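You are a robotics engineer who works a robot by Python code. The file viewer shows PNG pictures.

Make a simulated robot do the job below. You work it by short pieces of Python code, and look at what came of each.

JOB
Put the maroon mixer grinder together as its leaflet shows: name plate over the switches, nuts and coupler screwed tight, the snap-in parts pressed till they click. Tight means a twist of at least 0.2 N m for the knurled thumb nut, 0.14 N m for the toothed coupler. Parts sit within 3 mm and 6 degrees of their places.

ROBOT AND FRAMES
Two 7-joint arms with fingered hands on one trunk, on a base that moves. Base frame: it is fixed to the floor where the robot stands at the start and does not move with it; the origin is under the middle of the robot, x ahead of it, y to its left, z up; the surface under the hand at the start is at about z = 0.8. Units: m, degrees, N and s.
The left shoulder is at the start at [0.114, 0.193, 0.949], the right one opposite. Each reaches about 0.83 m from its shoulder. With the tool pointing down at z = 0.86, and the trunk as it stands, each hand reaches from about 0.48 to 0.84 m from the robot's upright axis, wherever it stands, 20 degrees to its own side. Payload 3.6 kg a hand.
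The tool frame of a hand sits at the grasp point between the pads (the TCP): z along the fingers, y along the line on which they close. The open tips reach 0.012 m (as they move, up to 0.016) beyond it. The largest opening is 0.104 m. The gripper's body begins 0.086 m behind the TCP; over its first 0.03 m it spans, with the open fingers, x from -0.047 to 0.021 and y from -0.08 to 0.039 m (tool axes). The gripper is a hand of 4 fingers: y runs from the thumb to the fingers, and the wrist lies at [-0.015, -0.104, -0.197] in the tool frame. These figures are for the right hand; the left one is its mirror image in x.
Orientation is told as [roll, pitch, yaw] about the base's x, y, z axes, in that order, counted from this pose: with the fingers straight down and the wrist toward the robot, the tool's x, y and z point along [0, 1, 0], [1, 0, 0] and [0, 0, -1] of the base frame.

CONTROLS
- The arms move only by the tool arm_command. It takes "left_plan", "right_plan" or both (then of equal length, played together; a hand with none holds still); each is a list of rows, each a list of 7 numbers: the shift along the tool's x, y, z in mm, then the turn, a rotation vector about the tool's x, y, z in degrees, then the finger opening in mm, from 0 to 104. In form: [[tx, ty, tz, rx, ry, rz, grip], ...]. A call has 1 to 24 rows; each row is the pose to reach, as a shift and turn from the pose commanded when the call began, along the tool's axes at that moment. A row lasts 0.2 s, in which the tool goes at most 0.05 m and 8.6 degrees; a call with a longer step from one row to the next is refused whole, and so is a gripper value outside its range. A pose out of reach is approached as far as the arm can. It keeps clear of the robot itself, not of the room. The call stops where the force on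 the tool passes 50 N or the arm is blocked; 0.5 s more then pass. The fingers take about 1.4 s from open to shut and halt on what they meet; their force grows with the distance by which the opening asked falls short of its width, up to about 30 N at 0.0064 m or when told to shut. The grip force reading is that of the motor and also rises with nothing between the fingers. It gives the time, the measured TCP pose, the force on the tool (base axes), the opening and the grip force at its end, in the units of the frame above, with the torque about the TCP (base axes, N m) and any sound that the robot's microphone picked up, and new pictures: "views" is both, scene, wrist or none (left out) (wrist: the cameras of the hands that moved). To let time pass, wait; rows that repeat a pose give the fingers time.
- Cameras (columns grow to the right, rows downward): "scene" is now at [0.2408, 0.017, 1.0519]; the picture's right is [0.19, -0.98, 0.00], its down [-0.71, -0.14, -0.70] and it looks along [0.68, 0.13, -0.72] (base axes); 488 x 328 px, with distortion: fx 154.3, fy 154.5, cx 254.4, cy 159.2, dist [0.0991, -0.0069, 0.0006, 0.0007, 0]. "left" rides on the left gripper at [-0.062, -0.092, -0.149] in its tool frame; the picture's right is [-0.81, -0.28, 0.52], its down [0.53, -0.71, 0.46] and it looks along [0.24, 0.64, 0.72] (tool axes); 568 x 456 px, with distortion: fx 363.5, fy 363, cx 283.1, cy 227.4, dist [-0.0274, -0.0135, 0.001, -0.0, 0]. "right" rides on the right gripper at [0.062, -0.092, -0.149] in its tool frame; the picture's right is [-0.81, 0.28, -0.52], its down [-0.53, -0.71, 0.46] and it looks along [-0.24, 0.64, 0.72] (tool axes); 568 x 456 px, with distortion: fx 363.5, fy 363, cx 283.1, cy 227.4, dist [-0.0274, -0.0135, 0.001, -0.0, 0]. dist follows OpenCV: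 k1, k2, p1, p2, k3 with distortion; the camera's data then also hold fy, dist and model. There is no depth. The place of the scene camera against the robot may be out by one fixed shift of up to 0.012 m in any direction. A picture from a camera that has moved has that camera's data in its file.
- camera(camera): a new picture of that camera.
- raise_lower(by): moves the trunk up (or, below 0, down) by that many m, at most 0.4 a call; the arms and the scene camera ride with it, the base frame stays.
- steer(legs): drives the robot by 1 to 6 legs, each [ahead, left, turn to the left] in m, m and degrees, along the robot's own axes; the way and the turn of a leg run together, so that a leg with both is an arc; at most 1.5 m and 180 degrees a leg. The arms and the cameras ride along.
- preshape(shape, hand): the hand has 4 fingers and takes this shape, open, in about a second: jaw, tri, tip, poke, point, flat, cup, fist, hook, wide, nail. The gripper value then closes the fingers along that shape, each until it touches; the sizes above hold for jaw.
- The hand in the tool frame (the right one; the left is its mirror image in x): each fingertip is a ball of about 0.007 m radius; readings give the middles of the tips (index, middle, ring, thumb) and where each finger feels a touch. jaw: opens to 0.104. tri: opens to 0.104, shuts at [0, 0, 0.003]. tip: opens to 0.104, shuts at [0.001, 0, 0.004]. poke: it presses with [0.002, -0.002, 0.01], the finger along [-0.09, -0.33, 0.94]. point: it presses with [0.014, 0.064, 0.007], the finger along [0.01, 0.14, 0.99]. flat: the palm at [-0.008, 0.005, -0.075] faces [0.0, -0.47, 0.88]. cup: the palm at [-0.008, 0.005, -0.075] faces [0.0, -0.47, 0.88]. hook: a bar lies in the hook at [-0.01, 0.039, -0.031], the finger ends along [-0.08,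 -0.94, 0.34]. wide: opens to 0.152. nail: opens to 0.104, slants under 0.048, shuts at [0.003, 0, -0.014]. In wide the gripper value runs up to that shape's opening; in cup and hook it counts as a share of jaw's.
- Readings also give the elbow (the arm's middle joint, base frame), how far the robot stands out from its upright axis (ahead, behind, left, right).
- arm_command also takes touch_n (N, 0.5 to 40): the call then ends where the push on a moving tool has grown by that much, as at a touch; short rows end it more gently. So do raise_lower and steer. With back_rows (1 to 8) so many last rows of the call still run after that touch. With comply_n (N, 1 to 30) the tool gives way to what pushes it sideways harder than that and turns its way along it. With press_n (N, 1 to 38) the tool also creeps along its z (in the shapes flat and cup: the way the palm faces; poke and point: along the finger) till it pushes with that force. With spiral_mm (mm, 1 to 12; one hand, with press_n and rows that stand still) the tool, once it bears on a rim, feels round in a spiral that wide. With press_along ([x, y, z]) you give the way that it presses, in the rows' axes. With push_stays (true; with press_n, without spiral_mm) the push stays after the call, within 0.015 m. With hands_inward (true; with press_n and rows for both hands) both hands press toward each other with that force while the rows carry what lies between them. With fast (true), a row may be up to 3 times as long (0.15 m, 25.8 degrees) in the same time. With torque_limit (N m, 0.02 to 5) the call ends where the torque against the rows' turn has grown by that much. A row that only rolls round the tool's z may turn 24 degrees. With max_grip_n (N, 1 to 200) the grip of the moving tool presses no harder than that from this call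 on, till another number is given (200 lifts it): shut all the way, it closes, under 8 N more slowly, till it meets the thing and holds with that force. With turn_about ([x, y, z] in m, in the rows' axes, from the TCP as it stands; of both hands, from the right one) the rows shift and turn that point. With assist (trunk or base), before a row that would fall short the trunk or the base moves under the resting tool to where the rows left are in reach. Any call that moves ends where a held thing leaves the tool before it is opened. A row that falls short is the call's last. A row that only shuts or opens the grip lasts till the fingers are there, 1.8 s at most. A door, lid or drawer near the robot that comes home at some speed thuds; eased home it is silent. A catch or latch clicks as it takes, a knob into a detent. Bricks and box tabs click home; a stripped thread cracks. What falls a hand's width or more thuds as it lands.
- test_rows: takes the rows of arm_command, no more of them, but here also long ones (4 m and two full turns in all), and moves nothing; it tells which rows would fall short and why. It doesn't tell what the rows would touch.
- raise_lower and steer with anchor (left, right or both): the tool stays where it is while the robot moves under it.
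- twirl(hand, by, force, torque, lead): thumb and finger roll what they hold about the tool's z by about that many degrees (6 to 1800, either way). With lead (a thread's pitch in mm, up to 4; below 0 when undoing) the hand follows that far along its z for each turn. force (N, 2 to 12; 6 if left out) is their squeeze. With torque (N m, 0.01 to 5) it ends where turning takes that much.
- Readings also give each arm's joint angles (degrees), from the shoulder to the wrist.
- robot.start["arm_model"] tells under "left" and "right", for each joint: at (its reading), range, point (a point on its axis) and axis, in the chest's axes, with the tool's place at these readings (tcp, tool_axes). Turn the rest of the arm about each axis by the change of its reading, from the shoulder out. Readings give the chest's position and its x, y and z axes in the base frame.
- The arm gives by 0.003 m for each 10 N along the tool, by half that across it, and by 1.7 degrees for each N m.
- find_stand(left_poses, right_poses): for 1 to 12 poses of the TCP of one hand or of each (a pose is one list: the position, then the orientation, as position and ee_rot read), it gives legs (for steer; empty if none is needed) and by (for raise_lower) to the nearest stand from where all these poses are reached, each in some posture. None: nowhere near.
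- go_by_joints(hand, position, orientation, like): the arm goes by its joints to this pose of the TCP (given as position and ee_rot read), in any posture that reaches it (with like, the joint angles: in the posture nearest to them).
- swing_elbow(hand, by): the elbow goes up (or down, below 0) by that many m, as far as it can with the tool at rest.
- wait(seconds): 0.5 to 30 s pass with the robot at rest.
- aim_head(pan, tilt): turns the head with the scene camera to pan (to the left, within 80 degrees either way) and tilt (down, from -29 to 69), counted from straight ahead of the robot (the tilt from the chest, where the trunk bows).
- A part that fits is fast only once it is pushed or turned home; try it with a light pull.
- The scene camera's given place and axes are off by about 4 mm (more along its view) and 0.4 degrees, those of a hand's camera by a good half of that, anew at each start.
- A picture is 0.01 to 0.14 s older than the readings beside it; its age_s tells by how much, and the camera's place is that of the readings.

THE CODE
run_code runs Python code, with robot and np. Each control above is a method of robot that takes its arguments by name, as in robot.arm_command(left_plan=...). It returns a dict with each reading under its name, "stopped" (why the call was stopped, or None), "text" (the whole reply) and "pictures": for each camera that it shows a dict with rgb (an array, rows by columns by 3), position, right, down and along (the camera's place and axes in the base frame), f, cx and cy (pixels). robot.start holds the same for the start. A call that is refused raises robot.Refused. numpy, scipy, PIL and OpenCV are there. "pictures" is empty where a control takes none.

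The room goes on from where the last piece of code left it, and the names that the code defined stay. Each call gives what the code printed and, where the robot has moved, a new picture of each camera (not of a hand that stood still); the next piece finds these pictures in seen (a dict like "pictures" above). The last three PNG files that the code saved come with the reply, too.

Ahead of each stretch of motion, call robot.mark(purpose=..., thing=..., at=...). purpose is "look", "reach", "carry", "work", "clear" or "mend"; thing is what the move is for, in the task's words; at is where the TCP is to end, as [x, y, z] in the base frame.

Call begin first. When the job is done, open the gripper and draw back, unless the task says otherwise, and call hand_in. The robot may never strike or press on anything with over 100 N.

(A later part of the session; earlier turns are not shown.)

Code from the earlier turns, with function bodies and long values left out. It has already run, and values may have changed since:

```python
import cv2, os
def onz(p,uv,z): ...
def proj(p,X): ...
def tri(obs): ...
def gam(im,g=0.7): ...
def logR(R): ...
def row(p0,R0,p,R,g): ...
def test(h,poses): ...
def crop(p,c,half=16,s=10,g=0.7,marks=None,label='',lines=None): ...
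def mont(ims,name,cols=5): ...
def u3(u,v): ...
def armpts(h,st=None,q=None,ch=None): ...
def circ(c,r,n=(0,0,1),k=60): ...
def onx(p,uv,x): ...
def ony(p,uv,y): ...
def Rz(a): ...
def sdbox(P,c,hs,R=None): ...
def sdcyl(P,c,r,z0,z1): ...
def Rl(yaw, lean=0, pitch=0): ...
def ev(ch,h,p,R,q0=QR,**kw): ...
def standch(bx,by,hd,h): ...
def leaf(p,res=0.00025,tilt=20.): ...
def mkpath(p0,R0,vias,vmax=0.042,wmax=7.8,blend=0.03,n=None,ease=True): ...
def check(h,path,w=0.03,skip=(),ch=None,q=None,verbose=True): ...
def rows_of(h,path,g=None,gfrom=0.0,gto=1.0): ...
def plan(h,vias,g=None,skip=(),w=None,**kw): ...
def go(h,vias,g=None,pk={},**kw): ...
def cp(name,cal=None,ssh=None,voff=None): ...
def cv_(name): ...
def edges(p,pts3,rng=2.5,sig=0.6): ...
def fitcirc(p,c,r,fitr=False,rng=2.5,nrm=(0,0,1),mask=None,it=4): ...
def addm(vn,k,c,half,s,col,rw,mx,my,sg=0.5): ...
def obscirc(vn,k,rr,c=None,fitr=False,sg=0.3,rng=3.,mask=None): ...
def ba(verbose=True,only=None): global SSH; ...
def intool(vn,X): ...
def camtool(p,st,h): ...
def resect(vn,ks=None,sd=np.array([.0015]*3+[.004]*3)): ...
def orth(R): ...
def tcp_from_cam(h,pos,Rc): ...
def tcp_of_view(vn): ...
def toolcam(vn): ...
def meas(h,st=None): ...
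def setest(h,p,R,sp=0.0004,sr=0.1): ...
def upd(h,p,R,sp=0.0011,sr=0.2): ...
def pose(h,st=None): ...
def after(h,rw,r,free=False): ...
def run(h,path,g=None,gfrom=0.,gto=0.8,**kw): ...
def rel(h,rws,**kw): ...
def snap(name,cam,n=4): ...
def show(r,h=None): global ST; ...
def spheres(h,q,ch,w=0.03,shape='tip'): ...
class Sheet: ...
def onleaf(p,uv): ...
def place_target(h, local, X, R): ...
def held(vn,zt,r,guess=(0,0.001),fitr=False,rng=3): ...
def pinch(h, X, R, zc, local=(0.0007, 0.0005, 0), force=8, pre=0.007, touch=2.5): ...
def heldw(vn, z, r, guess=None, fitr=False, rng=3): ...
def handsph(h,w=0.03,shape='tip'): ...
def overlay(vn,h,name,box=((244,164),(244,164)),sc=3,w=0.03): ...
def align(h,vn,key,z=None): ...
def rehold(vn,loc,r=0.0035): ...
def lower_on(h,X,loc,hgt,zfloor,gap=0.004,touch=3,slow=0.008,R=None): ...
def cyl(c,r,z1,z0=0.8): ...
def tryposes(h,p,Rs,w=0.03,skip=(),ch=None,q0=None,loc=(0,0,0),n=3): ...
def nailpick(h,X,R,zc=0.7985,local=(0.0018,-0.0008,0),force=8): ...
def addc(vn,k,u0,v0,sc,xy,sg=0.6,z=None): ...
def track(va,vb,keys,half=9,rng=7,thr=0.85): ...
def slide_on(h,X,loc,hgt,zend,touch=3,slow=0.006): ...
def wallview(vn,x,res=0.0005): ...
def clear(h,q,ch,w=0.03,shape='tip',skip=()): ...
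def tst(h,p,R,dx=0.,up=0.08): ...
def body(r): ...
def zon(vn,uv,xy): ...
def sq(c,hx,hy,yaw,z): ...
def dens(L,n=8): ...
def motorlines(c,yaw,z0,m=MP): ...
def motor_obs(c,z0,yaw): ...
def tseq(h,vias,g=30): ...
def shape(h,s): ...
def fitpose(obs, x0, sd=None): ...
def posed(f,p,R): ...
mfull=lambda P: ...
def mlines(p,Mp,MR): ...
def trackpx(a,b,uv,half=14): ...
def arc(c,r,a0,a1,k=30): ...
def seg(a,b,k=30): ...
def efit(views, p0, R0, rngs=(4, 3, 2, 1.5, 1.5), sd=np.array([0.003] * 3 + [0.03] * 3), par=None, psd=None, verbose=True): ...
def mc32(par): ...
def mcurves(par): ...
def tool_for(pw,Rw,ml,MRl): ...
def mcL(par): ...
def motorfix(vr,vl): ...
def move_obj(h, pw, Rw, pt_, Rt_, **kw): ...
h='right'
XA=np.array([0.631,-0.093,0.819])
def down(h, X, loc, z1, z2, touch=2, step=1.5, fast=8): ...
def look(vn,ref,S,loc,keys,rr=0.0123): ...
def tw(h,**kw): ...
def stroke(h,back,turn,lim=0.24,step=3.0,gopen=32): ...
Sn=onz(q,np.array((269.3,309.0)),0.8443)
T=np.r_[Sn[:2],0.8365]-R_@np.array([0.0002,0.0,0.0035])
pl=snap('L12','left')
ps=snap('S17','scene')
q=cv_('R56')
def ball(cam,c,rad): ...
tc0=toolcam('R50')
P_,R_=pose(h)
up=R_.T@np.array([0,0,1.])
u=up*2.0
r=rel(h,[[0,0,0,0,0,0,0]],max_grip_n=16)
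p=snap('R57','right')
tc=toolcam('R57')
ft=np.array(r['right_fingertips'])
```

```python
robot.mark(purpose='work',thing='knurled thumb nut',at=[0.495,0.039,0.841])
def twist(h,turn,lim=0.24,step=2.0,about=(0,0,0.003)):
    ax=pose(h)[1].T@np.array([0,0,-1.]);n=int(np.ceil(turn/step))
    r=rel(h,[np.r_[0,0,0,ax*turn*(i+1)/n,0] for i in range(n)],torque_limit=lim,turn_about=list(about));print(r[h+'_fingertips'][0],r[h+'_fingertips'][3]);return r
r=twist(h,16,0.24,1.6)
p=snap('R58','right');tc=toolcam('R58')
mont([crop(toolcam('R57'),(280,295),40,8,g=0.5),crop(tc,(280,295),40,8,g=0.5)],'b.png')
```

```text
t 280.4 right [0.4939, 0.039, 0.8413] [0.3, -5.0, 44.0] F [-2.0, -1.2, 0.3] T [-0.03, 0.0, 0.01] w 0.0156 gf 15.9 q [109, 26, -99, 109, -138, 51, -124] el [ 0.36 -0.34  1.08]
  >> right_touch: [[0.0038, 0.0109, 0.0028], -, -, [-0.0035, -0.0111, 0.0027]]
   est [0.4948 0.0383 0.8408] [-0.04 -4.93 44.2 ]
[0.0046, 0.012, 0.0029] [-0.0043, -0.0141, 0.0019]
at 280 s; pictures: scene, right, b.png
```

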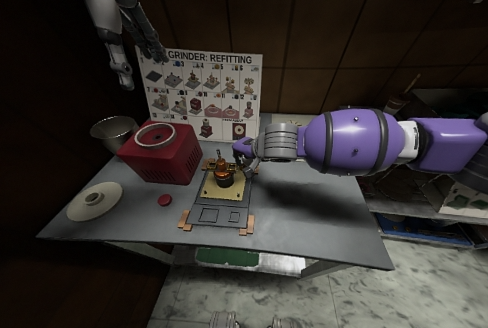

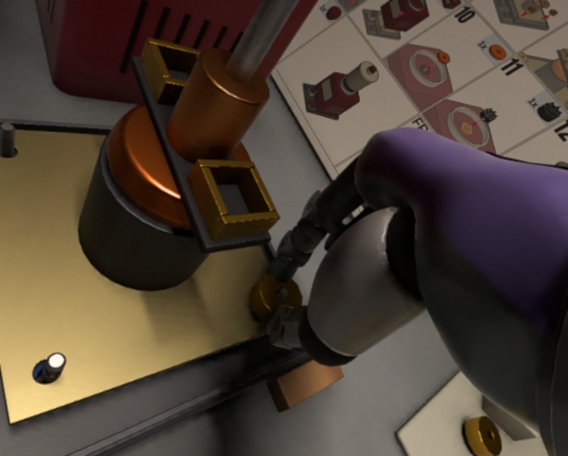

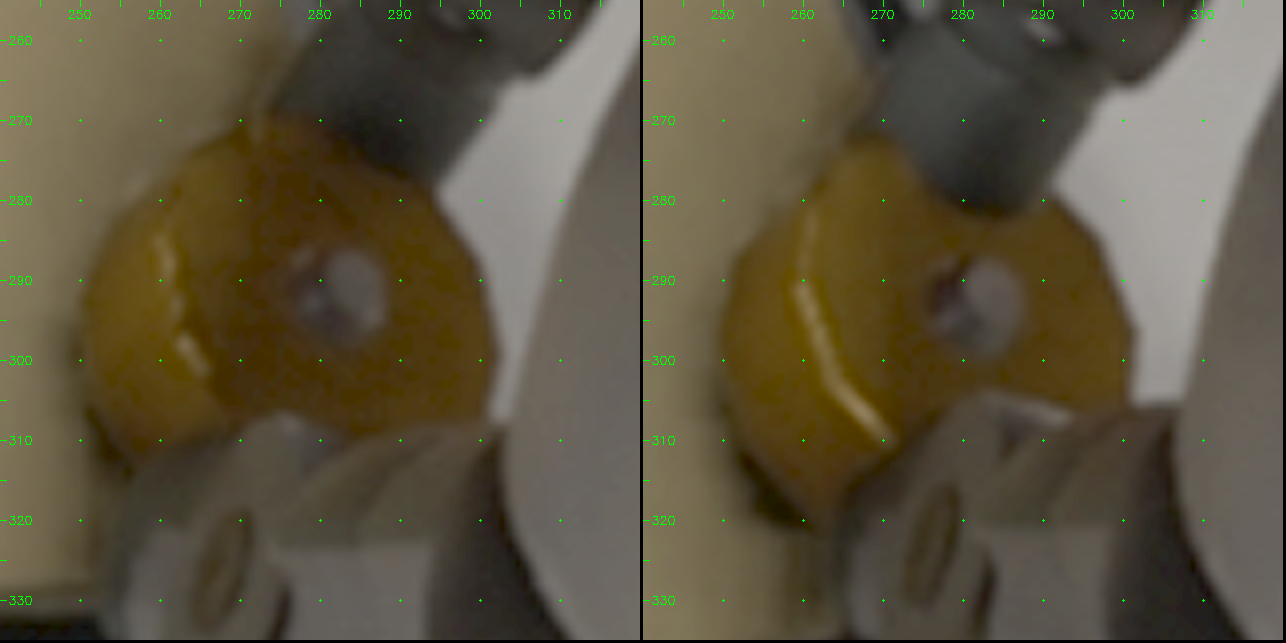

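```python
G=np.r_[Sn[:2],0.8375]
for lean in(25,35,45):
    print('lean',lean)
    tryposes(h,G,[(y,lean,-3) for y in(70,60,45,30,15,0)],w=0.024,loc=(0.0005,0,0.003))
```

```text
lean 25
(70, 25, -3) err 30 17 [(0.006, 'motor', 0), (0.052, 'table', 1), (0.09, 'leaflet', 13)] [ 102.   32.  -87.   92.  -92.   46. -172.]
(60, 25, -3) err 16 7 [(0.002, 'motor', 0), (0.051, 'table', 13), (0.091, 'leaflet', 13)] [  96.   30.  -81.   91.  -93.   47. -172.]
(45, 25, -3) err 0 0 [(0.001, 'motor', 4), (0.052, 'table', 13), (0.099, 'leaflet', 13)] [ 108.   31. -100.   97.  -97.   30. -150.]
(30, 25, -3) err 0 0 [(0.001, 'motor', 4), (0.052, 'table', 13), (0.105, 'leaflet', 13)] [ 101.   33.  -93.  106. -129.   39. -116.]
(15, 25, -3) err 0 0 [(0.001, 'motor', 4), (0.052, 'table', 13), (0.114, 'leaflet', 13)] [  95.   32.  -88.  112. -147.   54.  -94.]
(0, 25, -3) err 0 0 [(0.001, 'motor', 4), (0.052, 'table', 13), (0.122, 'leaflet', 1)] [  92.   28.  -86.  115. -158.   70.  -78.]
lean 35
(70, 35, -3) err 21 19 [(0.002, 'motor', 0), (0.047, 'table', 13), (0.102, 'leaflet', 13)] [ 101.   29.  -87.   89.  -82.   47. -172.]
(60, 35, -3) err 34 14 [(0.001, 'motor', 0), (0.034, 'table', 13), (0.082, 'leaflet', 13)] [  81.   28.  -60.   87.  -96.   59. -172.]
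(45, 35, -3) err 0 0 [(0.001, 'motor', 4), (0.043, 'table', 13), (0.092, 'leaflet', 13)] [ 103.   32.  -96.   91.  -76.   29. -169.]
(30, 35, -3) err 0 0 [(0.001, 'motor', 4), (0.043, 'table', 13), (0.098, 'leaflet', 13)] [ 100.   35.  -93.  102. -117.   28. -122.]
(15, 35, -3) err 0 0 [(0.001, 'motor', 4), (0.043, 'table', 13), (0.109, 'leaflet', 13)] [  91.   36.  -85.  111. -146.   43.  -93.]
(0, 35, -3) err 0 0 [(0.001, 'motor', 4), (0.043, 'table', 13), (0.116, 'nA', 13)] [  85.   33.  -82.  116. -162.   59.  -75.]
lean 45
(70, 45, -3) err 47 25 [(0.007, 'motor', 0), (0.014, 'table', 13), (0.07, 'nA', 3)] [  85.   29.  -66.   81.  -82.   62. -172.]
(60, 45, -3) err 45 18 [(0.01, 'motor', 0), (0.011, 'table', 13), (0.059, 'nA', 3)] [  81.   30.  -63.   82.  -83.   57. -172.]
(45, 45, -3) err 2 1 [(0.003, 'motor', 4), (0.034, 'table', 13), (0.084, 'b1', 25)] [  76.   26.  -56.   86.  -90.   53. -172.]
(30, 45, -3) err 0 0 [(0.001, 'motor', 4), (0.033, 'table', 13), (0.09, 'nA', 3)] [ 100.   37.  -97.   98.  -95.   18. -139.]
(15, 45, -3) err 0 0 [(0.001, 'motor', 4), (0.033, 'table', 13), (0.096, 'nA', 3)] [  86.   38.  -82.  108. -143.   31.  -94.]
(0, 45, -3) err 0 0 [(0.001, 'motor', 4), (0.033, 'table', 13), (0.111, 'nA', 3)] [  70.   34.  -68.  115. -164.   50.  -81.]
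at 280 s; pictures: none, as the robot has not moved
```

```python
robot.mark(purpose='mend',thing='knurled thumb nut',at=[0.496,0.038,0.840])
rel(h,[[0,0,0,0,0,0,33]])
track('R49','R58',['kC','kE'],half=8,rng=7,thr=0.7);q=cv_('R58');Sn=onz(q,np.array((283.7,292.0)),0.8443);print(Sn,pose(h)[0])
GL=np.array([0.0005,0,0.003])
G=np.r_[Sn[:2],0.838];R=Rl(36,32,-3)
path=plan(h,[(G-R@GL,R)],g=33)
r=run(h,path,g=33,touch_n=5)
p=snap('R59','right')
mont([crop(p,(280,295),45,8,g=0.5,lines=[proj(p,circ(Sn,0.0022)),proj(p,circ(np.r_[Sn[:2],0.842],0.0123))])],'b.png')
```

```text
t 281.9 right [0.4943, 0.0394, 0.8414] [0.3, -5.2, 44.1] F [-0.2, -1.0, 1.2] T [-0.01, -0.02, -0.02] w 0.0328 gf 0.1 q [109, 26, -99, 109, -138, 51, -124] el [ 0.36 -0.34  1.08]
   est [0.4949 0.0384 0.841 ] [ 0.04 -4.98 44.17]
tracked [('kE', [0.5, 1.0], 0.95)]
off [ 0.    0.45 -0.05] [0.02 0.   0.01] res px 0.01
[0.4946 0.0395 0.8443] [0.4949 0.0388 0.8409]
check right 6 rows; unreach [] clear [(0.001, 'motor', 'row0', 's4'), (0.046, 'table', 'row5', 's13'), (0.098, 'leaflet', 'row5', 's13')] q [ 104.   34.  -96.  100. -107.   28. -135.]
every row is in reach
t 283.6 right [0.4966, 0.037, 0.8408] [32.0, -2.6, 33.9] F [-0.5, 0.9, 1.3] T [0.02, -0.01, 0.03] w 0.0329 gf 0.1 q [103, 34, -96, 100, -108, 28, -134] el [ 0.34 -0.37  1.07]
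   est [0.4958 0.0377 0.8403] [32.02 -2.56 34.24]
at 284 s; pictures: scene, right, b.png
```

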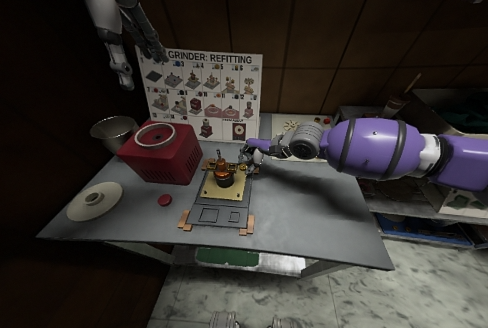

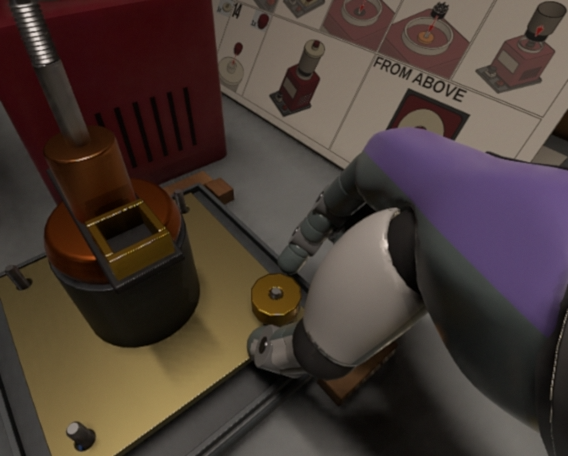

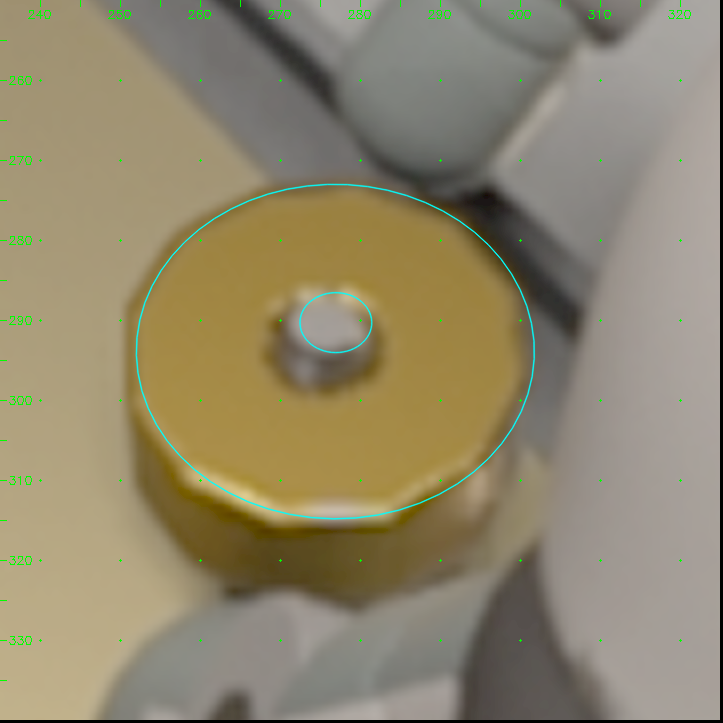

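```python
robot.mark(purpose='work',thing='knurled thumb nut',at=[0.496,0.038,0.840])
r=rel(h,[[0.4,0,0,0,0,0,0]],max_grip_n=20);print(r['right_fingertips'])
r=twist(h,10,0.24,1.0,about=(0.0005,0,0.003))
p=snap('R60','right')
mont([crop(toolcam('R59'),(280,295),40,8,g=0.6),crop(p,(280,295),40,8,g=0.6)],'b.png')
```

```text
t 284.6 right [0.4959, 0.0351, 0.8433] [31.8, -2.5, 33.9] F [2.7, 0.0, -0.5] T [-0.03, -0.01, 0.01] w 0.0054 gf 18.0 q [103, 34, -96, 100, -108, 29, -134] el [ 0.34 -0.38  1.07]
  >> right_touch: [[0.0008, 0.0101, 0.0059], -, -, [0.0004, -0.0135, 0.0049]]
   est [0.4957 0.0377 0.8409] [31.96 -2.58 34.12]
[[0.0014, 0.0115, 0.0059], [-0.0084, -0.0039, -0.0466], [-0.0242, -0.0062, -0.0552], [-0.0008, -0.016, 0.0042]]
t 287.4 right [0.5013, 0.0361, 0.8405] [31.8, -2.9, 23.7] F [15.4, -2.2, 0.0] T [-0.01, -0.05, -0.06] w 0.0009 gf 19.7 q [97, 35, -89, 105, -130, 36, -112] el [ 0.33 -0.38  1.04]
  >> right_touch: [[0.0024, 0.0049, 0.0039], -, -, [-0.0057, -0.004, 0.0028]]
   !! pose off from the expected by [ 5.6 -1.6 -0.4]
   est [0.5012 0.0361 0.8405] [31.92 -2.65 24.03]
[0.0017, 0.0046, 0.0044] [-0.0074, 0.0024, -0.0024]
at 287 s; pictures: scene, right, b.png
```

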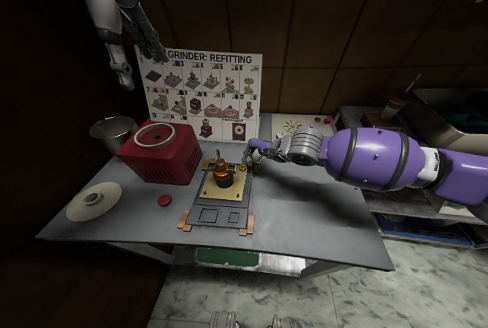

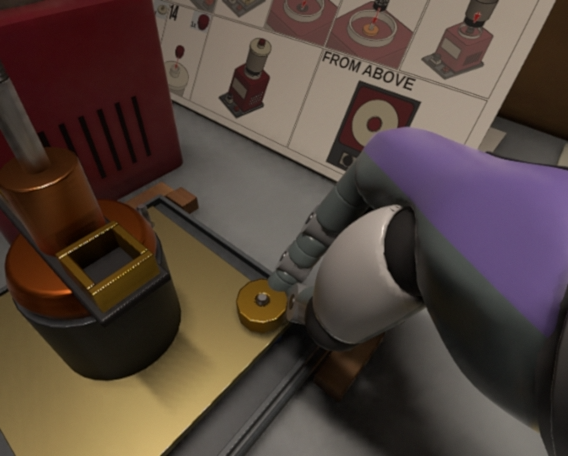

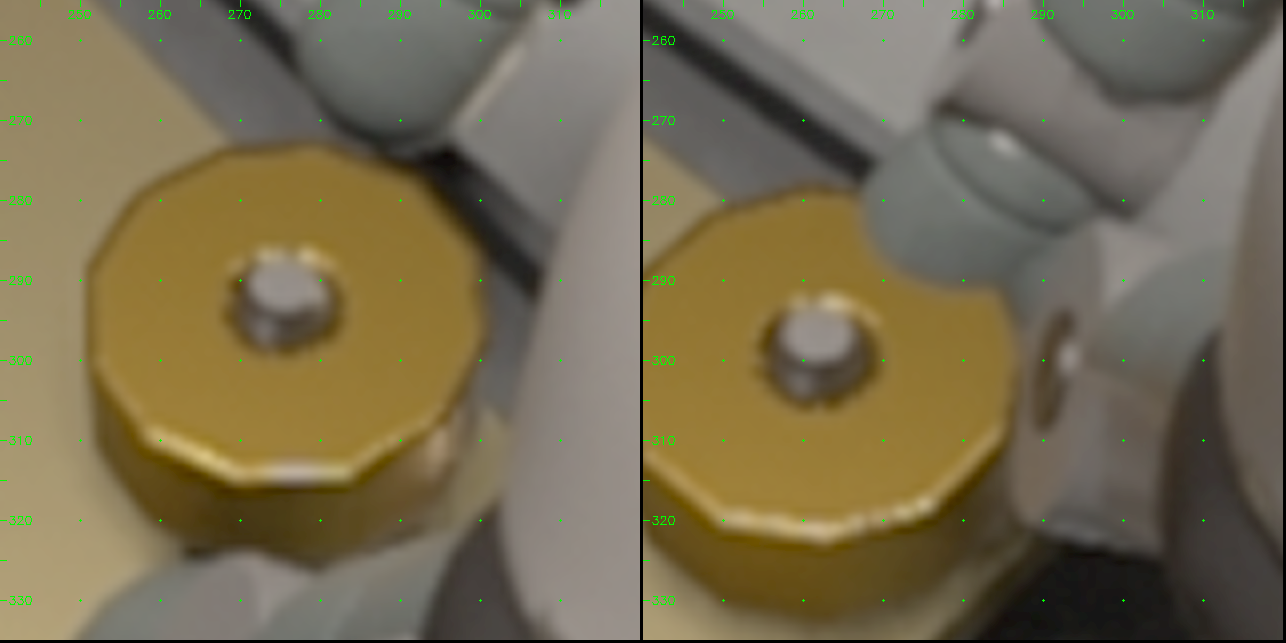

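```python
def nutortho(vn,c,z=0.842,half=0.018,res=0.0001,g=0.5):
    q=cv_(vn);o=np.arange(-half,half,res);Xg,Yg=np.meshgrid(-o,-o,indexing='ij')
    W=np.stack([c[0]+Xg,c[1]+Yg,np.full_like(Xg,z)],-1);u=proj(q,W.reshape(-1,3)).reshape(W.shape[:2]+(2,)).astype(np.float32)
    im=cv2.remap(q['rgb'],u[...,0],u[...,1],cv2.INTER_CUBIC);return im
def nutfit(vn,c,z=0.842,rc=0.0125,show=True):
    q=cv_(vn);G_=np.sqrt(q['rgb'].astype(np.float32))
    best=[]
    def score(x):
        a=np.radians(x[2])+np.arange(13)*np.pi/6;C=np.stack([x[0]+x[3]*np.cos(a),x[1]+x[3]*np.sin(a),np.full(13,z)],1)
        t=np.linspace(0.05,0.95,7);P=(C[:-1,None]*(1-t)[None,:,None]+C[1:,None]*t[None,:,None]).reshape(-1,3)
        am=np.repeat(a[:-1]+np.pi/12,7);N=np.stack([np.cos(am),np.sin(am),0*am],1)*0.0004
        f=lambda X:cv2.remap(G_,*(proj(q,X).astype(np.float32).T[:,:,None]),cv2.INTER_CUBIC)[:,0]
        d=np.linalg.norm(f(P+N)-f(P-N),axis=1);return -np.sqrt(d).mean()
    from scipy.optimize import minimize
    for a0 in range(0,30,3):
        s=minimize(lambda y:score([c[0]+y[0]*1e-3,c[1]+y[1]*1e-3,a0,rc+y[2]*1e-3]),[0,0,0],method='Nelder-Mead',options=dict(initial_simplex=np.r_[np.zeros((1,3)),np.eye(3)*0.5],xatol=0.02,fatol=1e-4))
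        best.append((round(s.fun,3),a0,s.x.round(2)))
    b=min(best,key=lambda t:t[0]);print(vn,'angle',b[1],b[2],[-t[0] for t in best]);return b
ims=[]
st={'R49':(264.6,310.3),'R50':(283,295),'R51':(283.3,294.5),'R52':(283,294),'R55':(269.3,309),'R57':(284.3,291.5),'R58':(283.7,292),'R59':(276,290.3),'R60':(261.8,296.5)}
for vn,uv in st.items():
    c=onz(cv_(vn),np.array(uv,float),0.8443);b=nutfit(vn,c)
    im=gam(nutortho(vn,c),0.5).copy();cv2.putText(im,vn+' %d'%b[1],(5,20),0,0.6,(0,255,0),1)
    for k in range(12):
        a=np.radians(b[1]+30*k);x=b[2][0]+(12.5+b[2][2]+1.0)*np.cos(a);y=b[2][1]+(12.5+b[2][2]+1.0)*np.sin(a);cv2.circle(im,(int(180-y*10),int(180-x*10)),2,(255,0,255),-1)
    ims.append(im)
mont(ims,'a.png',3)
```

```text
R49 angle 15 [ 0.42 -0.02  0.64] [np.float64(1.261), np.float64(1.28), np.float64(1.309), np.float64(1.348), np.float64(1.379), np.float64(1.383), np.float64(1.356), np.float64(1.321), np.float64(1.3), np.float64(1.268)]
R50 angle 12 [0.34 0.36 0.28] [np.float64(1.241), np.float64(1.203), np.float64(1.219), np.float64(1.246), np.float64(1.273), np.float64(1.265), np.float64(1.253), np.float64(1.205), np.float64(1.249), np.float64(1.244)]
R51 angle 24 [0.12 0.34 0.28] [np.float64(1.351), np.float64(1.347), np.float64(1.355), np.float64(1.338), np.float64(1.336), np.float64(1.35), np.float64(1.392), np.float64(1.412), np.float64(1.419), np.float64(1.397)]
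R52 angle 24 [-0.02  0.16  0.28] [np.float64(1.32), np.float64(1.318), np.float64(1.316), np.float64(1.315), np.float64(1.331), np.float64(1.327), np.float64(1.33), np.float64(1.326), np.float64(1.335), np.float64(1.327)]
R55 angle 0 [0.   0.56 0.32] [np.float64(1.288), np.float64(1.269), np.float64(1.264), np.float64(1.249), np.float64(1.214), np.float64(1.268), np.float64(1.237), np.float64(1.256), np.float64(1.274), np.float64(1.281)]
R57 angle 12 [ 0.45  1.53 -0.32] [np.float64(1.154), np.float64(1.204), np.float64(1.168), np.float64(1.192), np.float64(1.216), np.float64(1.194), np.float64(1.191), np.float64(1.179), np.float64(1.148), np.float64(1.166)]
R58 angle 9 [-0.12  0.26  0.13] [np.float64(1.266), np.float64(1.278), np.float64(1.291), np.float64(1.296), np.float64(1.285), np.float64(1.281), np.float64(1.256), np.float64(1.218), np.float64(1.235), np.float64(1.231)]
R59 angle 9 [-0.34  0.24  0.2 ] [np.float64(1.924), np.float64(1.969), np.float64(2.007), np.float64(2.038), np.float64(2.017), np.float64(1.985), np.float64(1.924), np.float64(1.878), np.float64(1.861), np.float64(1.883)]
R60 angle 15 [-0.34  0.12  0.24] [np.float64(1.704), np.float64(1.717), np.float64(1.748), np.float64(1.791), np.float64(1.808), np.float64(1.816), np.float64(1.792), np.float64(1.75), np.float64(1.728), np.float64(1.695)]
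at 287 s; pictures: a.png
```

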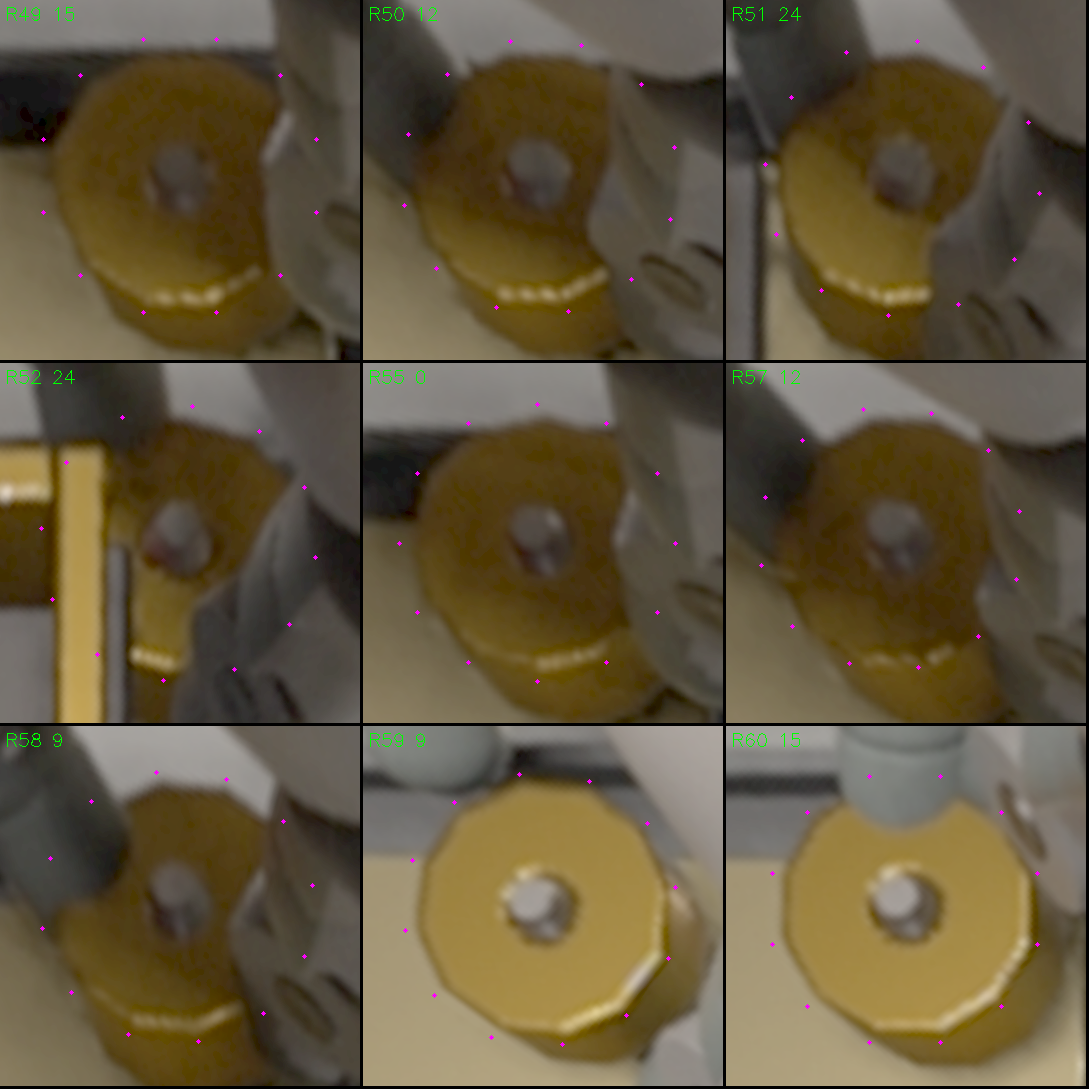

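```python
robot.mark(purpose='mend',thing='knurled thumb nut',at=[0.495,0.039,0.8405])
rel(h,[[0,0,0,0,0,0,35]],max_grip_n=200)
setest(h,*meas(h),0.001,0.2)
G=np.r_[Sn[:2],0.8385];R=Rl(60,0,-3)
path=plan(h,[(G-R@GL,R)],g=35)
r=run(h,path,g=35,touch_n=5)
p=snap('R61','right');track('R57','R61',['kC','kE'],half=8,rng=7,thr=0.7);q=cv_('R61');print(pose(h)[0])
mont([crop(q,(280,295),45,8,g=0.5,lines=[proj(q,circ(Sn,0.0022)),proj(q,circ(np.r_[Sn[:2],0.842],0.0123))])],'b.png')
```

```text
t 289.6 right [0.5041, 0.0323, 0.8393] [31.4, -2.7, 23.3] F [0.1, -0.8, 1.6] T [-0.04, 0.07, 0.05] w 0.0357 gf 0.1 q [97, 35, -90, 104, -129, 36, -112] el [ 0.33 -0.38  1.04]
   est [0.5025 0.0348 0.8399] [31.82 -2.69 23.86]
check right 8 rows; unreach [] clear [(0.001, 'motor', 'row0', 's4'), (0.048, 'table', 'row0', 's13'), (0.098, 'leaflet', 'row0', 's13')] q [ 114.   26. -104.  103. -118.   39. -150.]
every row is in reach
t 291.6 right [0.4864, 0.0455, 0.8424] [0.5, -3.6, 61.1] F [0.7, -1.3, 0.0] T [-0.01, 0.03, -0.01] w 0.0355 gf 0.0 q [113, 26, -103, 104, -119, 39, -150] el [ 0.37 -0.34  1.11]
   !! pose off from the expected by [-8.6  6.4  0.9]
   !! turn off by [0.8 0.1 1.1]
   est [0.4865 0.0454 0.8424] [ 0.5 -3.6 61.1]
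tracked [('kC', [0.5, -0.2], 0.99), ('kE', [-1.2, 0.0], 0.8)]
off [ 0.73 -0.13 -0.06] [-0.13  0.01  0.24] res px 0.16
[0.4868 0.0454 0.8425]
at 292 s; pictures: scene, right, b.png
```

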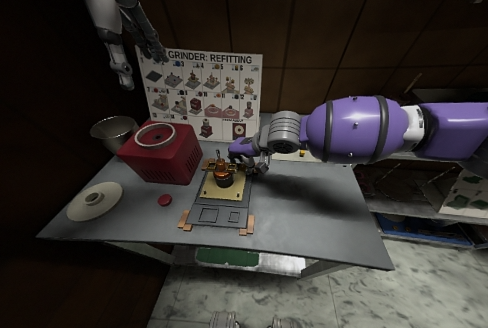

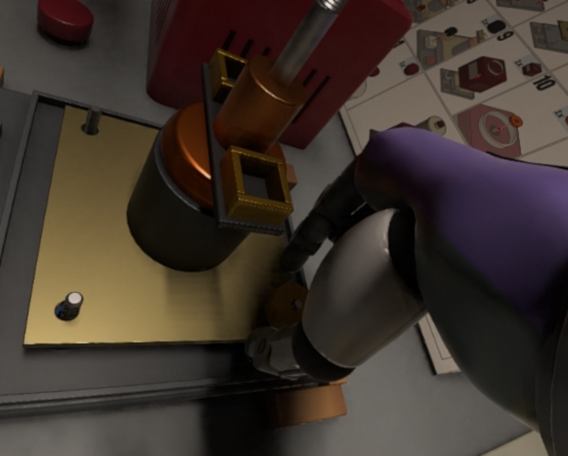

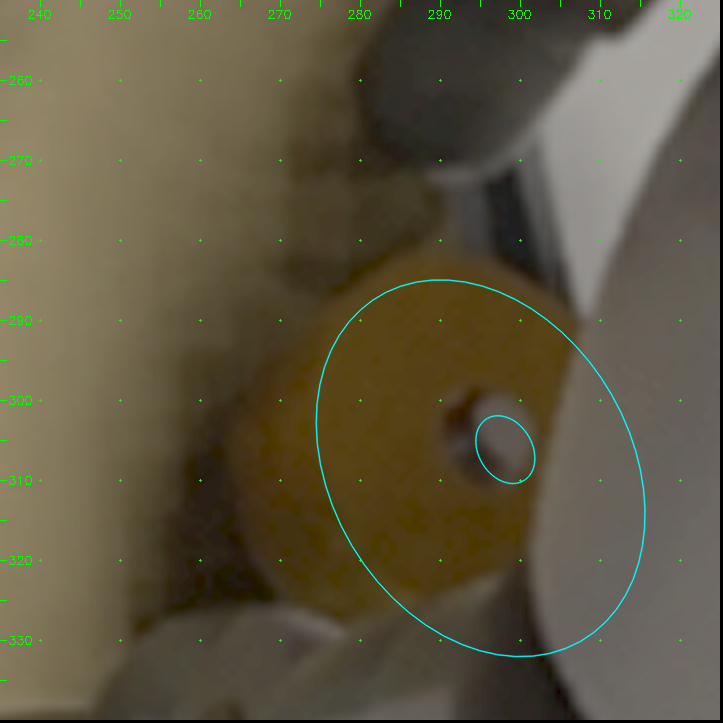

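```python
Sn=onz(q,np.array((297.8,303.7)),0.8443);print(Sn)
G=np.r_[Sn[:2],0.838];R=Rl(60,0,-3)
r=go(h,[(G-R@GL,R)],g=35,pk=dict(vmax=0.006),touch_n=3)
p=snap('R62','right');track('R57','R62',['kC','kE'],half=8,rng=7,thr=0.7);q=cv_('R62');print(pose(h)[0])
mont([crop(q,(280,295),45,8,g=0.5,lines=[proj(q,circ(Sn,0.0022)),proj(q,circ(np.r_[Sn[:2],0.842],0.0123))],marks=[proj(q,np.r_[(pose(h)[0]+R@GL)[:2],0.8443])])],'b.png')
```

```text
[0.4947 0.0408 0.8443]
t 292.7 right [0.4944, 0.0391, 0.8411] [0.3, -3.0, 59.7] F [-0.2, 0.7, -0.1] T [0.02, 0.02, 0.02] w 0.0355 gf 0.0 q [113, 26, -103, 103, -118, 39, -150] el [ 0.37 -0.33  1.11]
   est [0.4951 0.0403 0.841 ] [ 0.02 -3.   59.98]
tracked [('kC', [1.0, -0.2], 0.99), ('kE', [0.8, -1.8], 0.93)]
off [-0.65 -0.71  0.29] [-0.05  0.03  0.11] res px 0.08
[0.4943 0.0397 0.8412]
at 293 s; pictures: scene, right, b.png
```

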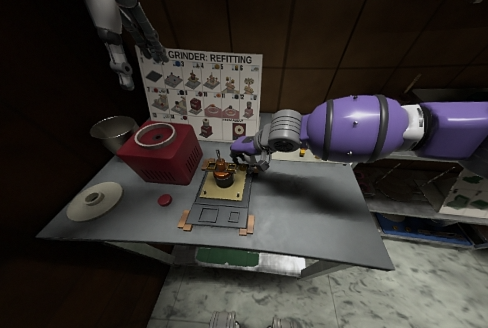

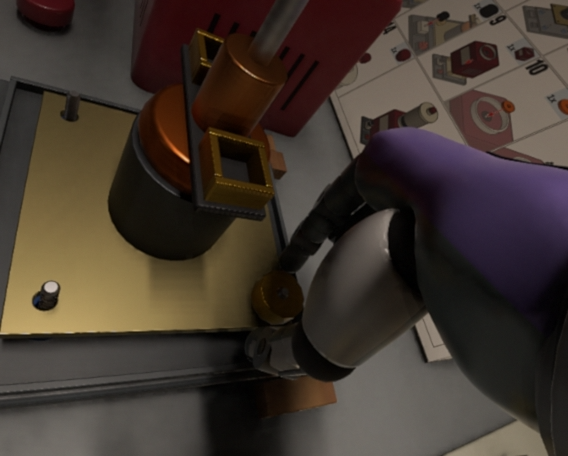

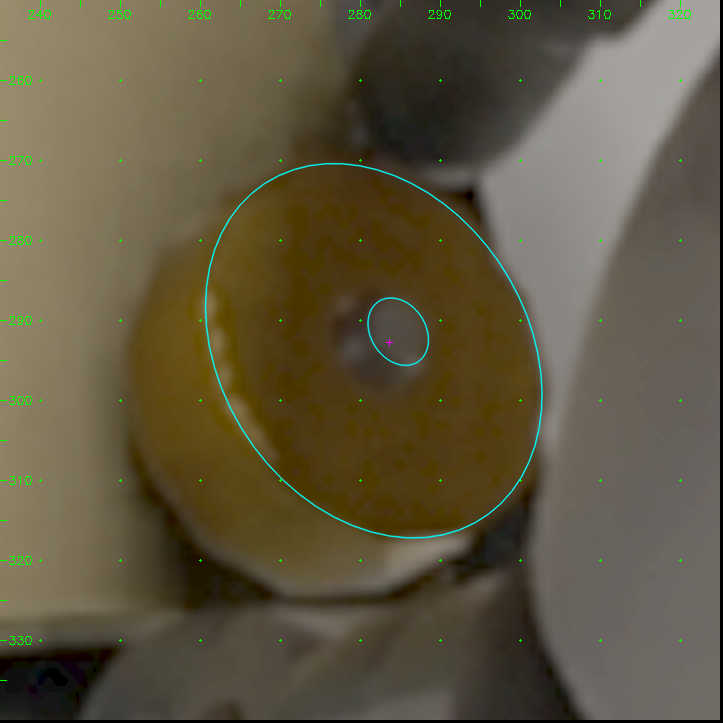

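```python
q8=cv_('R58');q9=cv_('R59')
c=onz(q9,np.array((276,290.3)),0.8443)
L=[proj(q9,circ(np.r_[c[:2]+[-0.0003,0.0002],z],0.0125)) for z in(0.842,0.832,0.828)]
mont([crop(q9,(276,305),32,10,g=0.45,lines=L),crop(q9,(276,305),32,10,g=0.45),crop(q8,(52,366),20,16,g=0.9),crop(q9,(80,434),20,16,g=0.7)],'a.png',2)
q0=cv_('R60')
mont([crop(q0,(262,305),36,10,g=0.4),crop(cv_('R62'),(272,305),36,10,g=0.35)],'b.png',2)
```

```text
at 293 s; pictures: a.png, b.png
```

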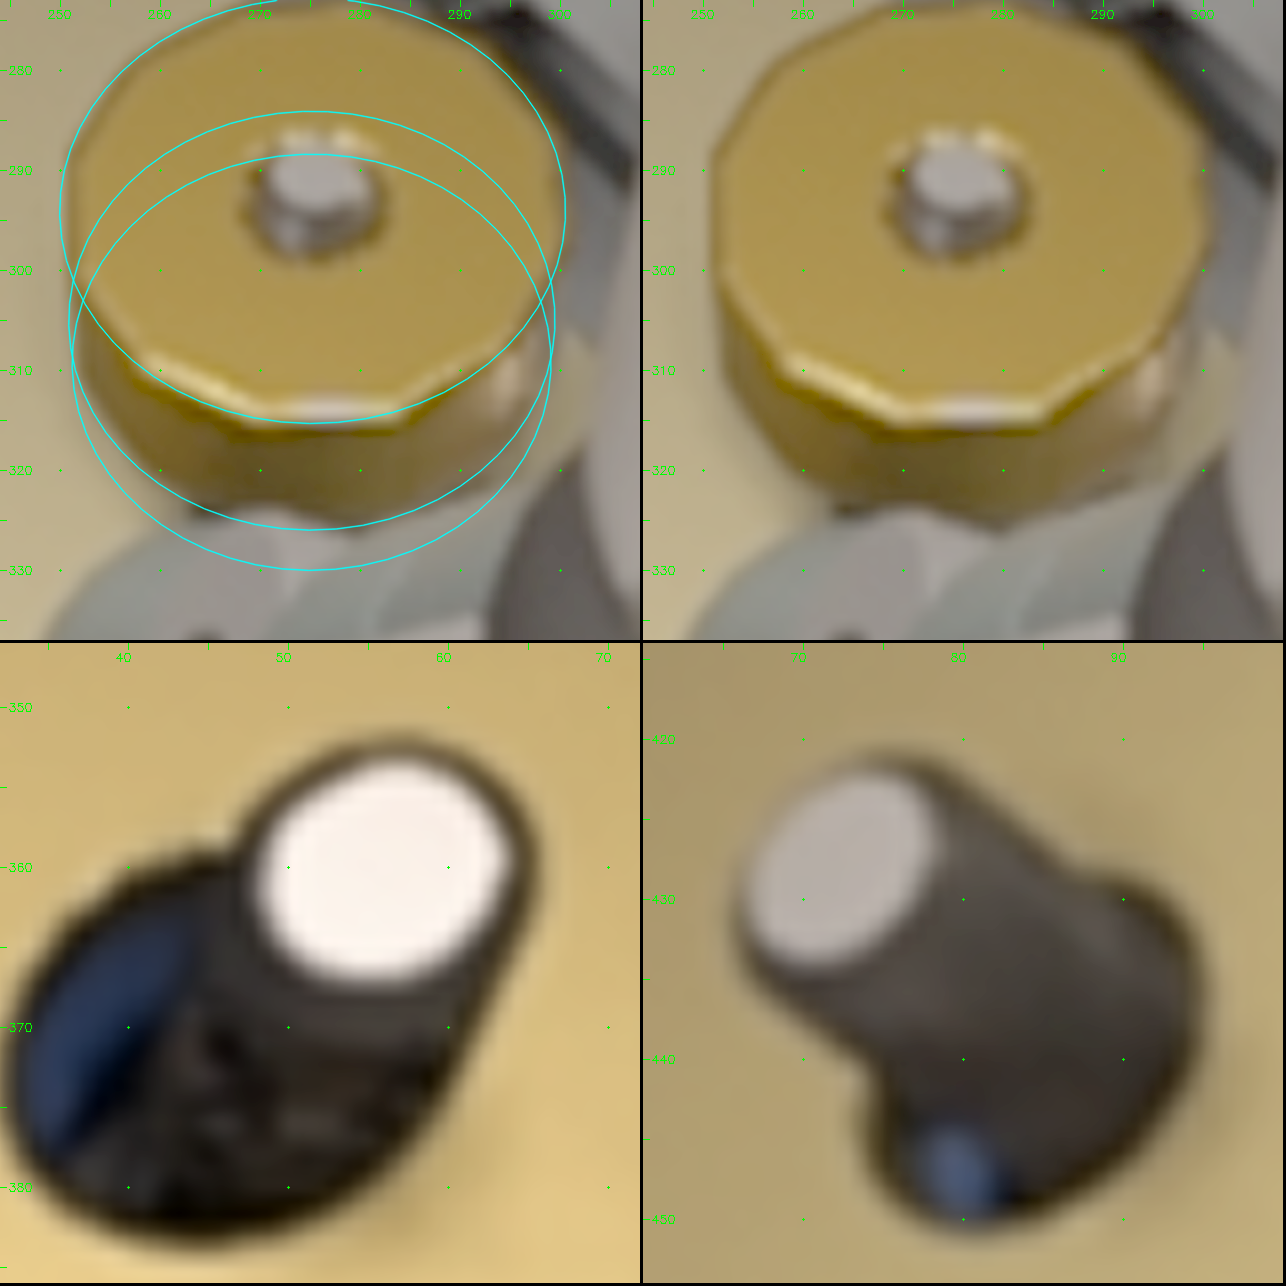

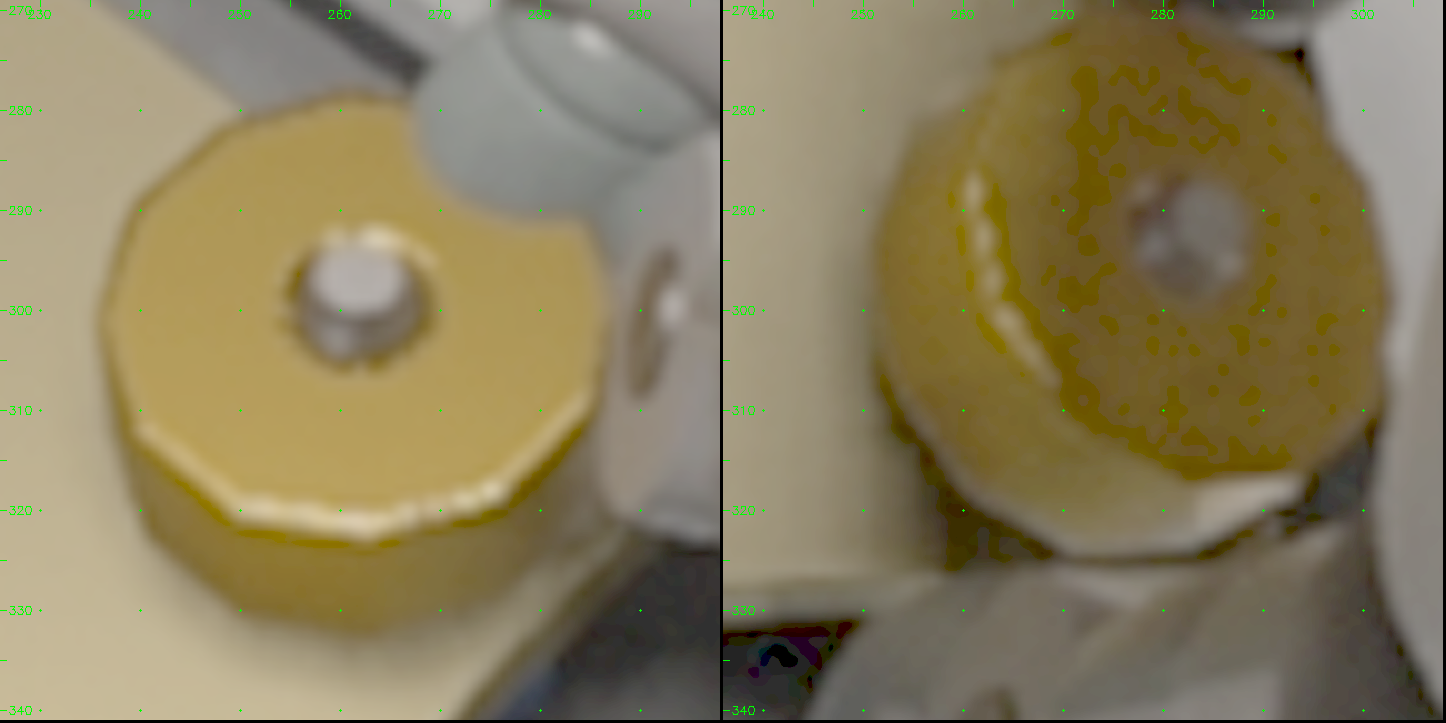

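```python
a=tri([(q8,np.array((46.5,371.5))),(q9,np.array((84.8,439.8)))]);b=tri([(q8,np.array((56,360.3))),(q9,np.array((72.3,428.2)))]);print(a,b)
ims=[crop(cv_('L7'),(288,104),12,20,g=0.7),crop(cv_('R43'),(545,30),24,10,g=0.7)]
for vn in('R3','R4','R16','R17','R34','R40'):
    q_=cv_(vn);ims.append(crop(q_,proj(q_,XA-[0,0,0.007]),24,10,g=0.5,label=vn,lines=[proj(q_,circ(XA-[0,0,0.0105],0.0125))]))
mont(ims,'a.png',3)
```

```text
(array([0.395 , 0.0408, 0.8281]), [array([-0.8387,  1.4715]), array([ 0.334 , -1.4008])]) (array([0.3962, 0.0399, 0.8445]), [array([-1.1016,  1.9776]), array([ 0.4402, -1.8619])])
at 293 s; pictures: a.png
```

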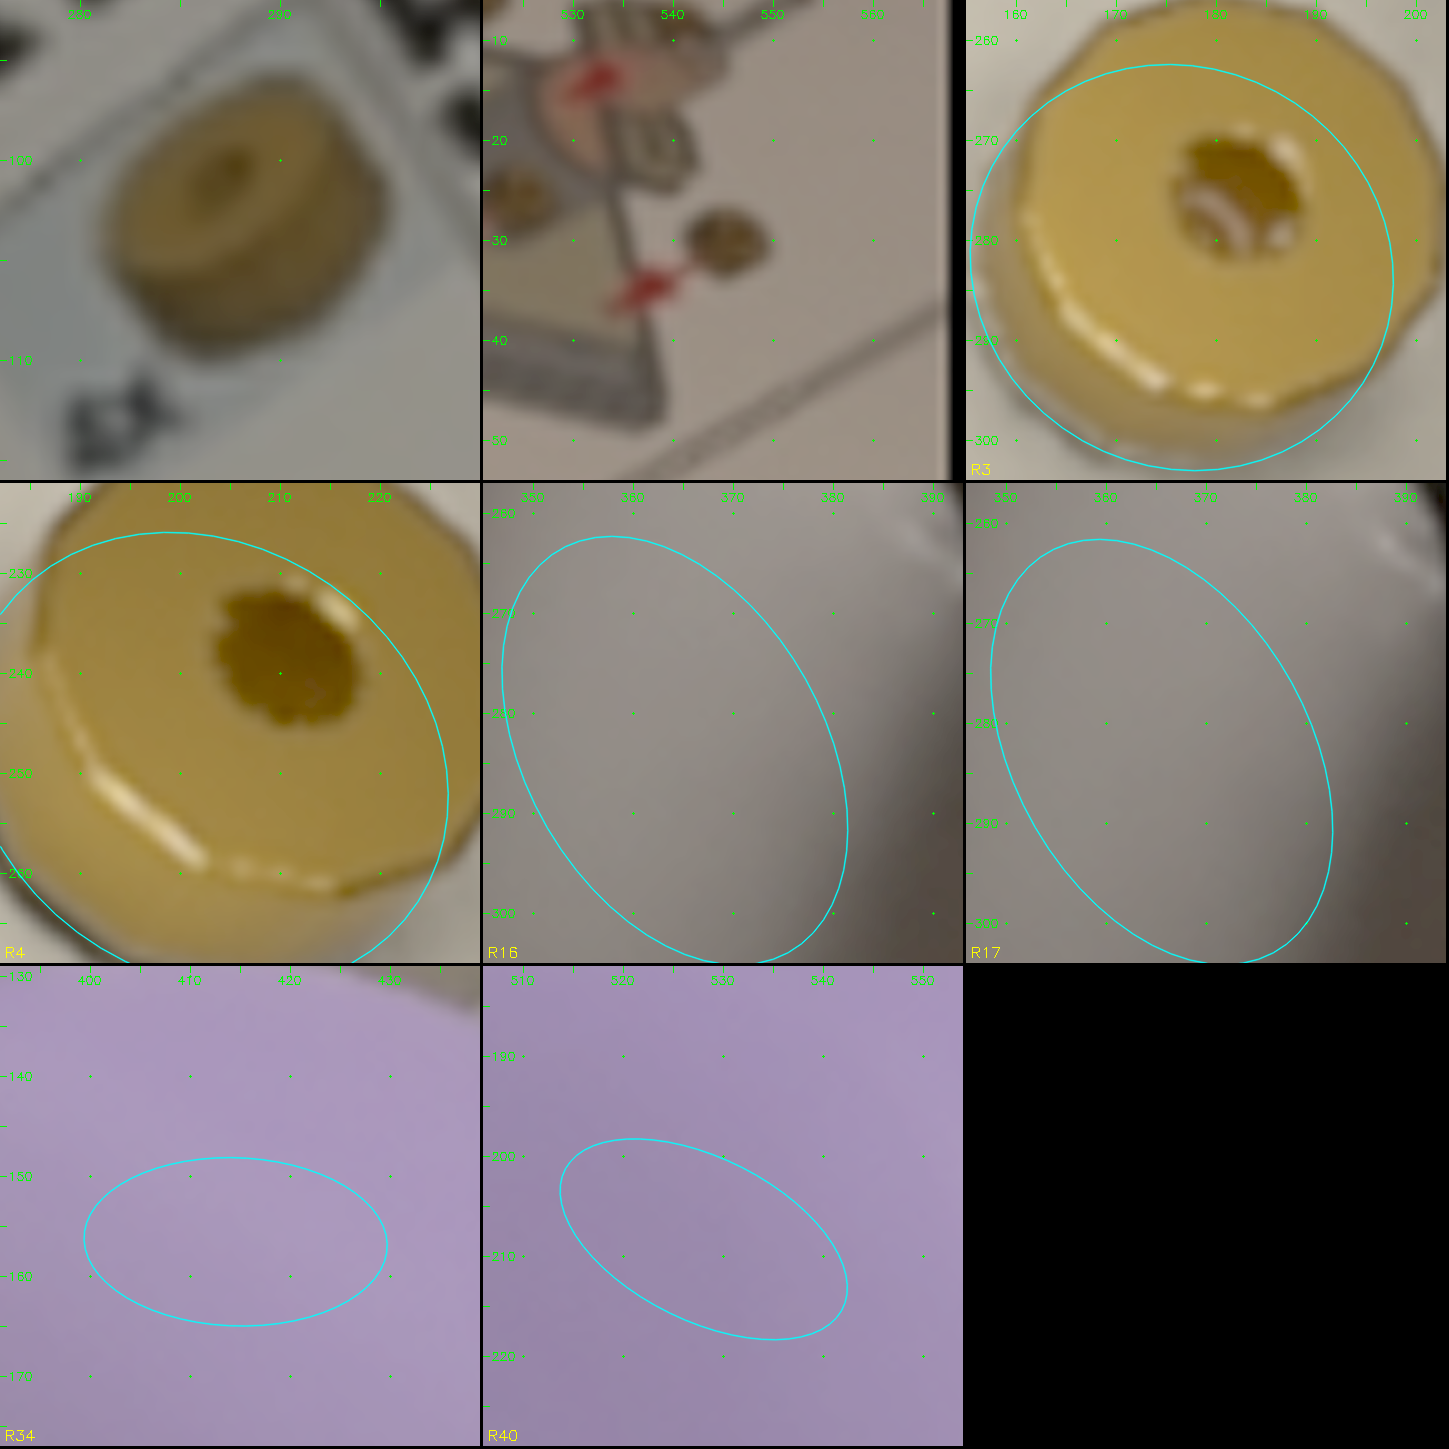

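```python
robot.mark(purpose='work',thing='knurled thumb nut',at=[0.4947,0.0405,0.841])
r=rel(h,[[0,0,0,0,0,0,0]],max_grip_n=200);print(r['right_fingertips'])
p=snap('R63','right')
if r['right_width']>0.012:
    r=twist(h,18,0.24,2.0,about=(0.0005,0,0.003))
    p=snap('R64','right')
mont([crop(toolcam('R63'),(280,295),40,8,g=0.5),crop(p,(280,295),40,8,g=0.5)],'b.png')
```

```text
t 294.4 right [0.4943, 0.0393, 0.8409] [0.3, -3.0, 59.8] F [0.5, 0.1, 0.3] T [0.01, -0.05, 0.02] w 0.0161 gf 30.2 q [113, 26, -103, 103, -118, 39, -150] el [ 0.37 -0.33  1.11]
  >> right_touch: [[-0.0002, 0.0112, 0.004], -, -, [0.0003, -0.0123, 0.0025]]
   est [0.4943 0.0396 0.8412] [ 0.07 -2.95 60.05]
[[0.0009, 0.0142, 0.0043], [-0.0087, -0.0041, -0.0538], [-0.0241, -0.0068, -0.0622], [-0.0011, -0.0155, 0.0019]]
t 297.4 right [0.4935, 0.0393, 0.8416] [0.1, -3.0, 41.7] F [0.5, 2.4, 0.2] T [0.03, -0.05, 0.0] w 0.0135 gf 29.8 q [109, 25, -98, 108, -137, 54, -123] el [ 0.37 -0.33  1.09]
  >> right_touch: [[0.0009, 0.0118, 0.0038], -, -, [-0.0019, -0.0123, 0.0024]]
   est [0.4942 0.0396 0.8412] [ 0.09 -2.97 41.97]
[0.0014, 0.0127, 0.0041] [-0.0018, -0.0143, 0.0007]
at 297 s; pictures: scene, right, b.png
```

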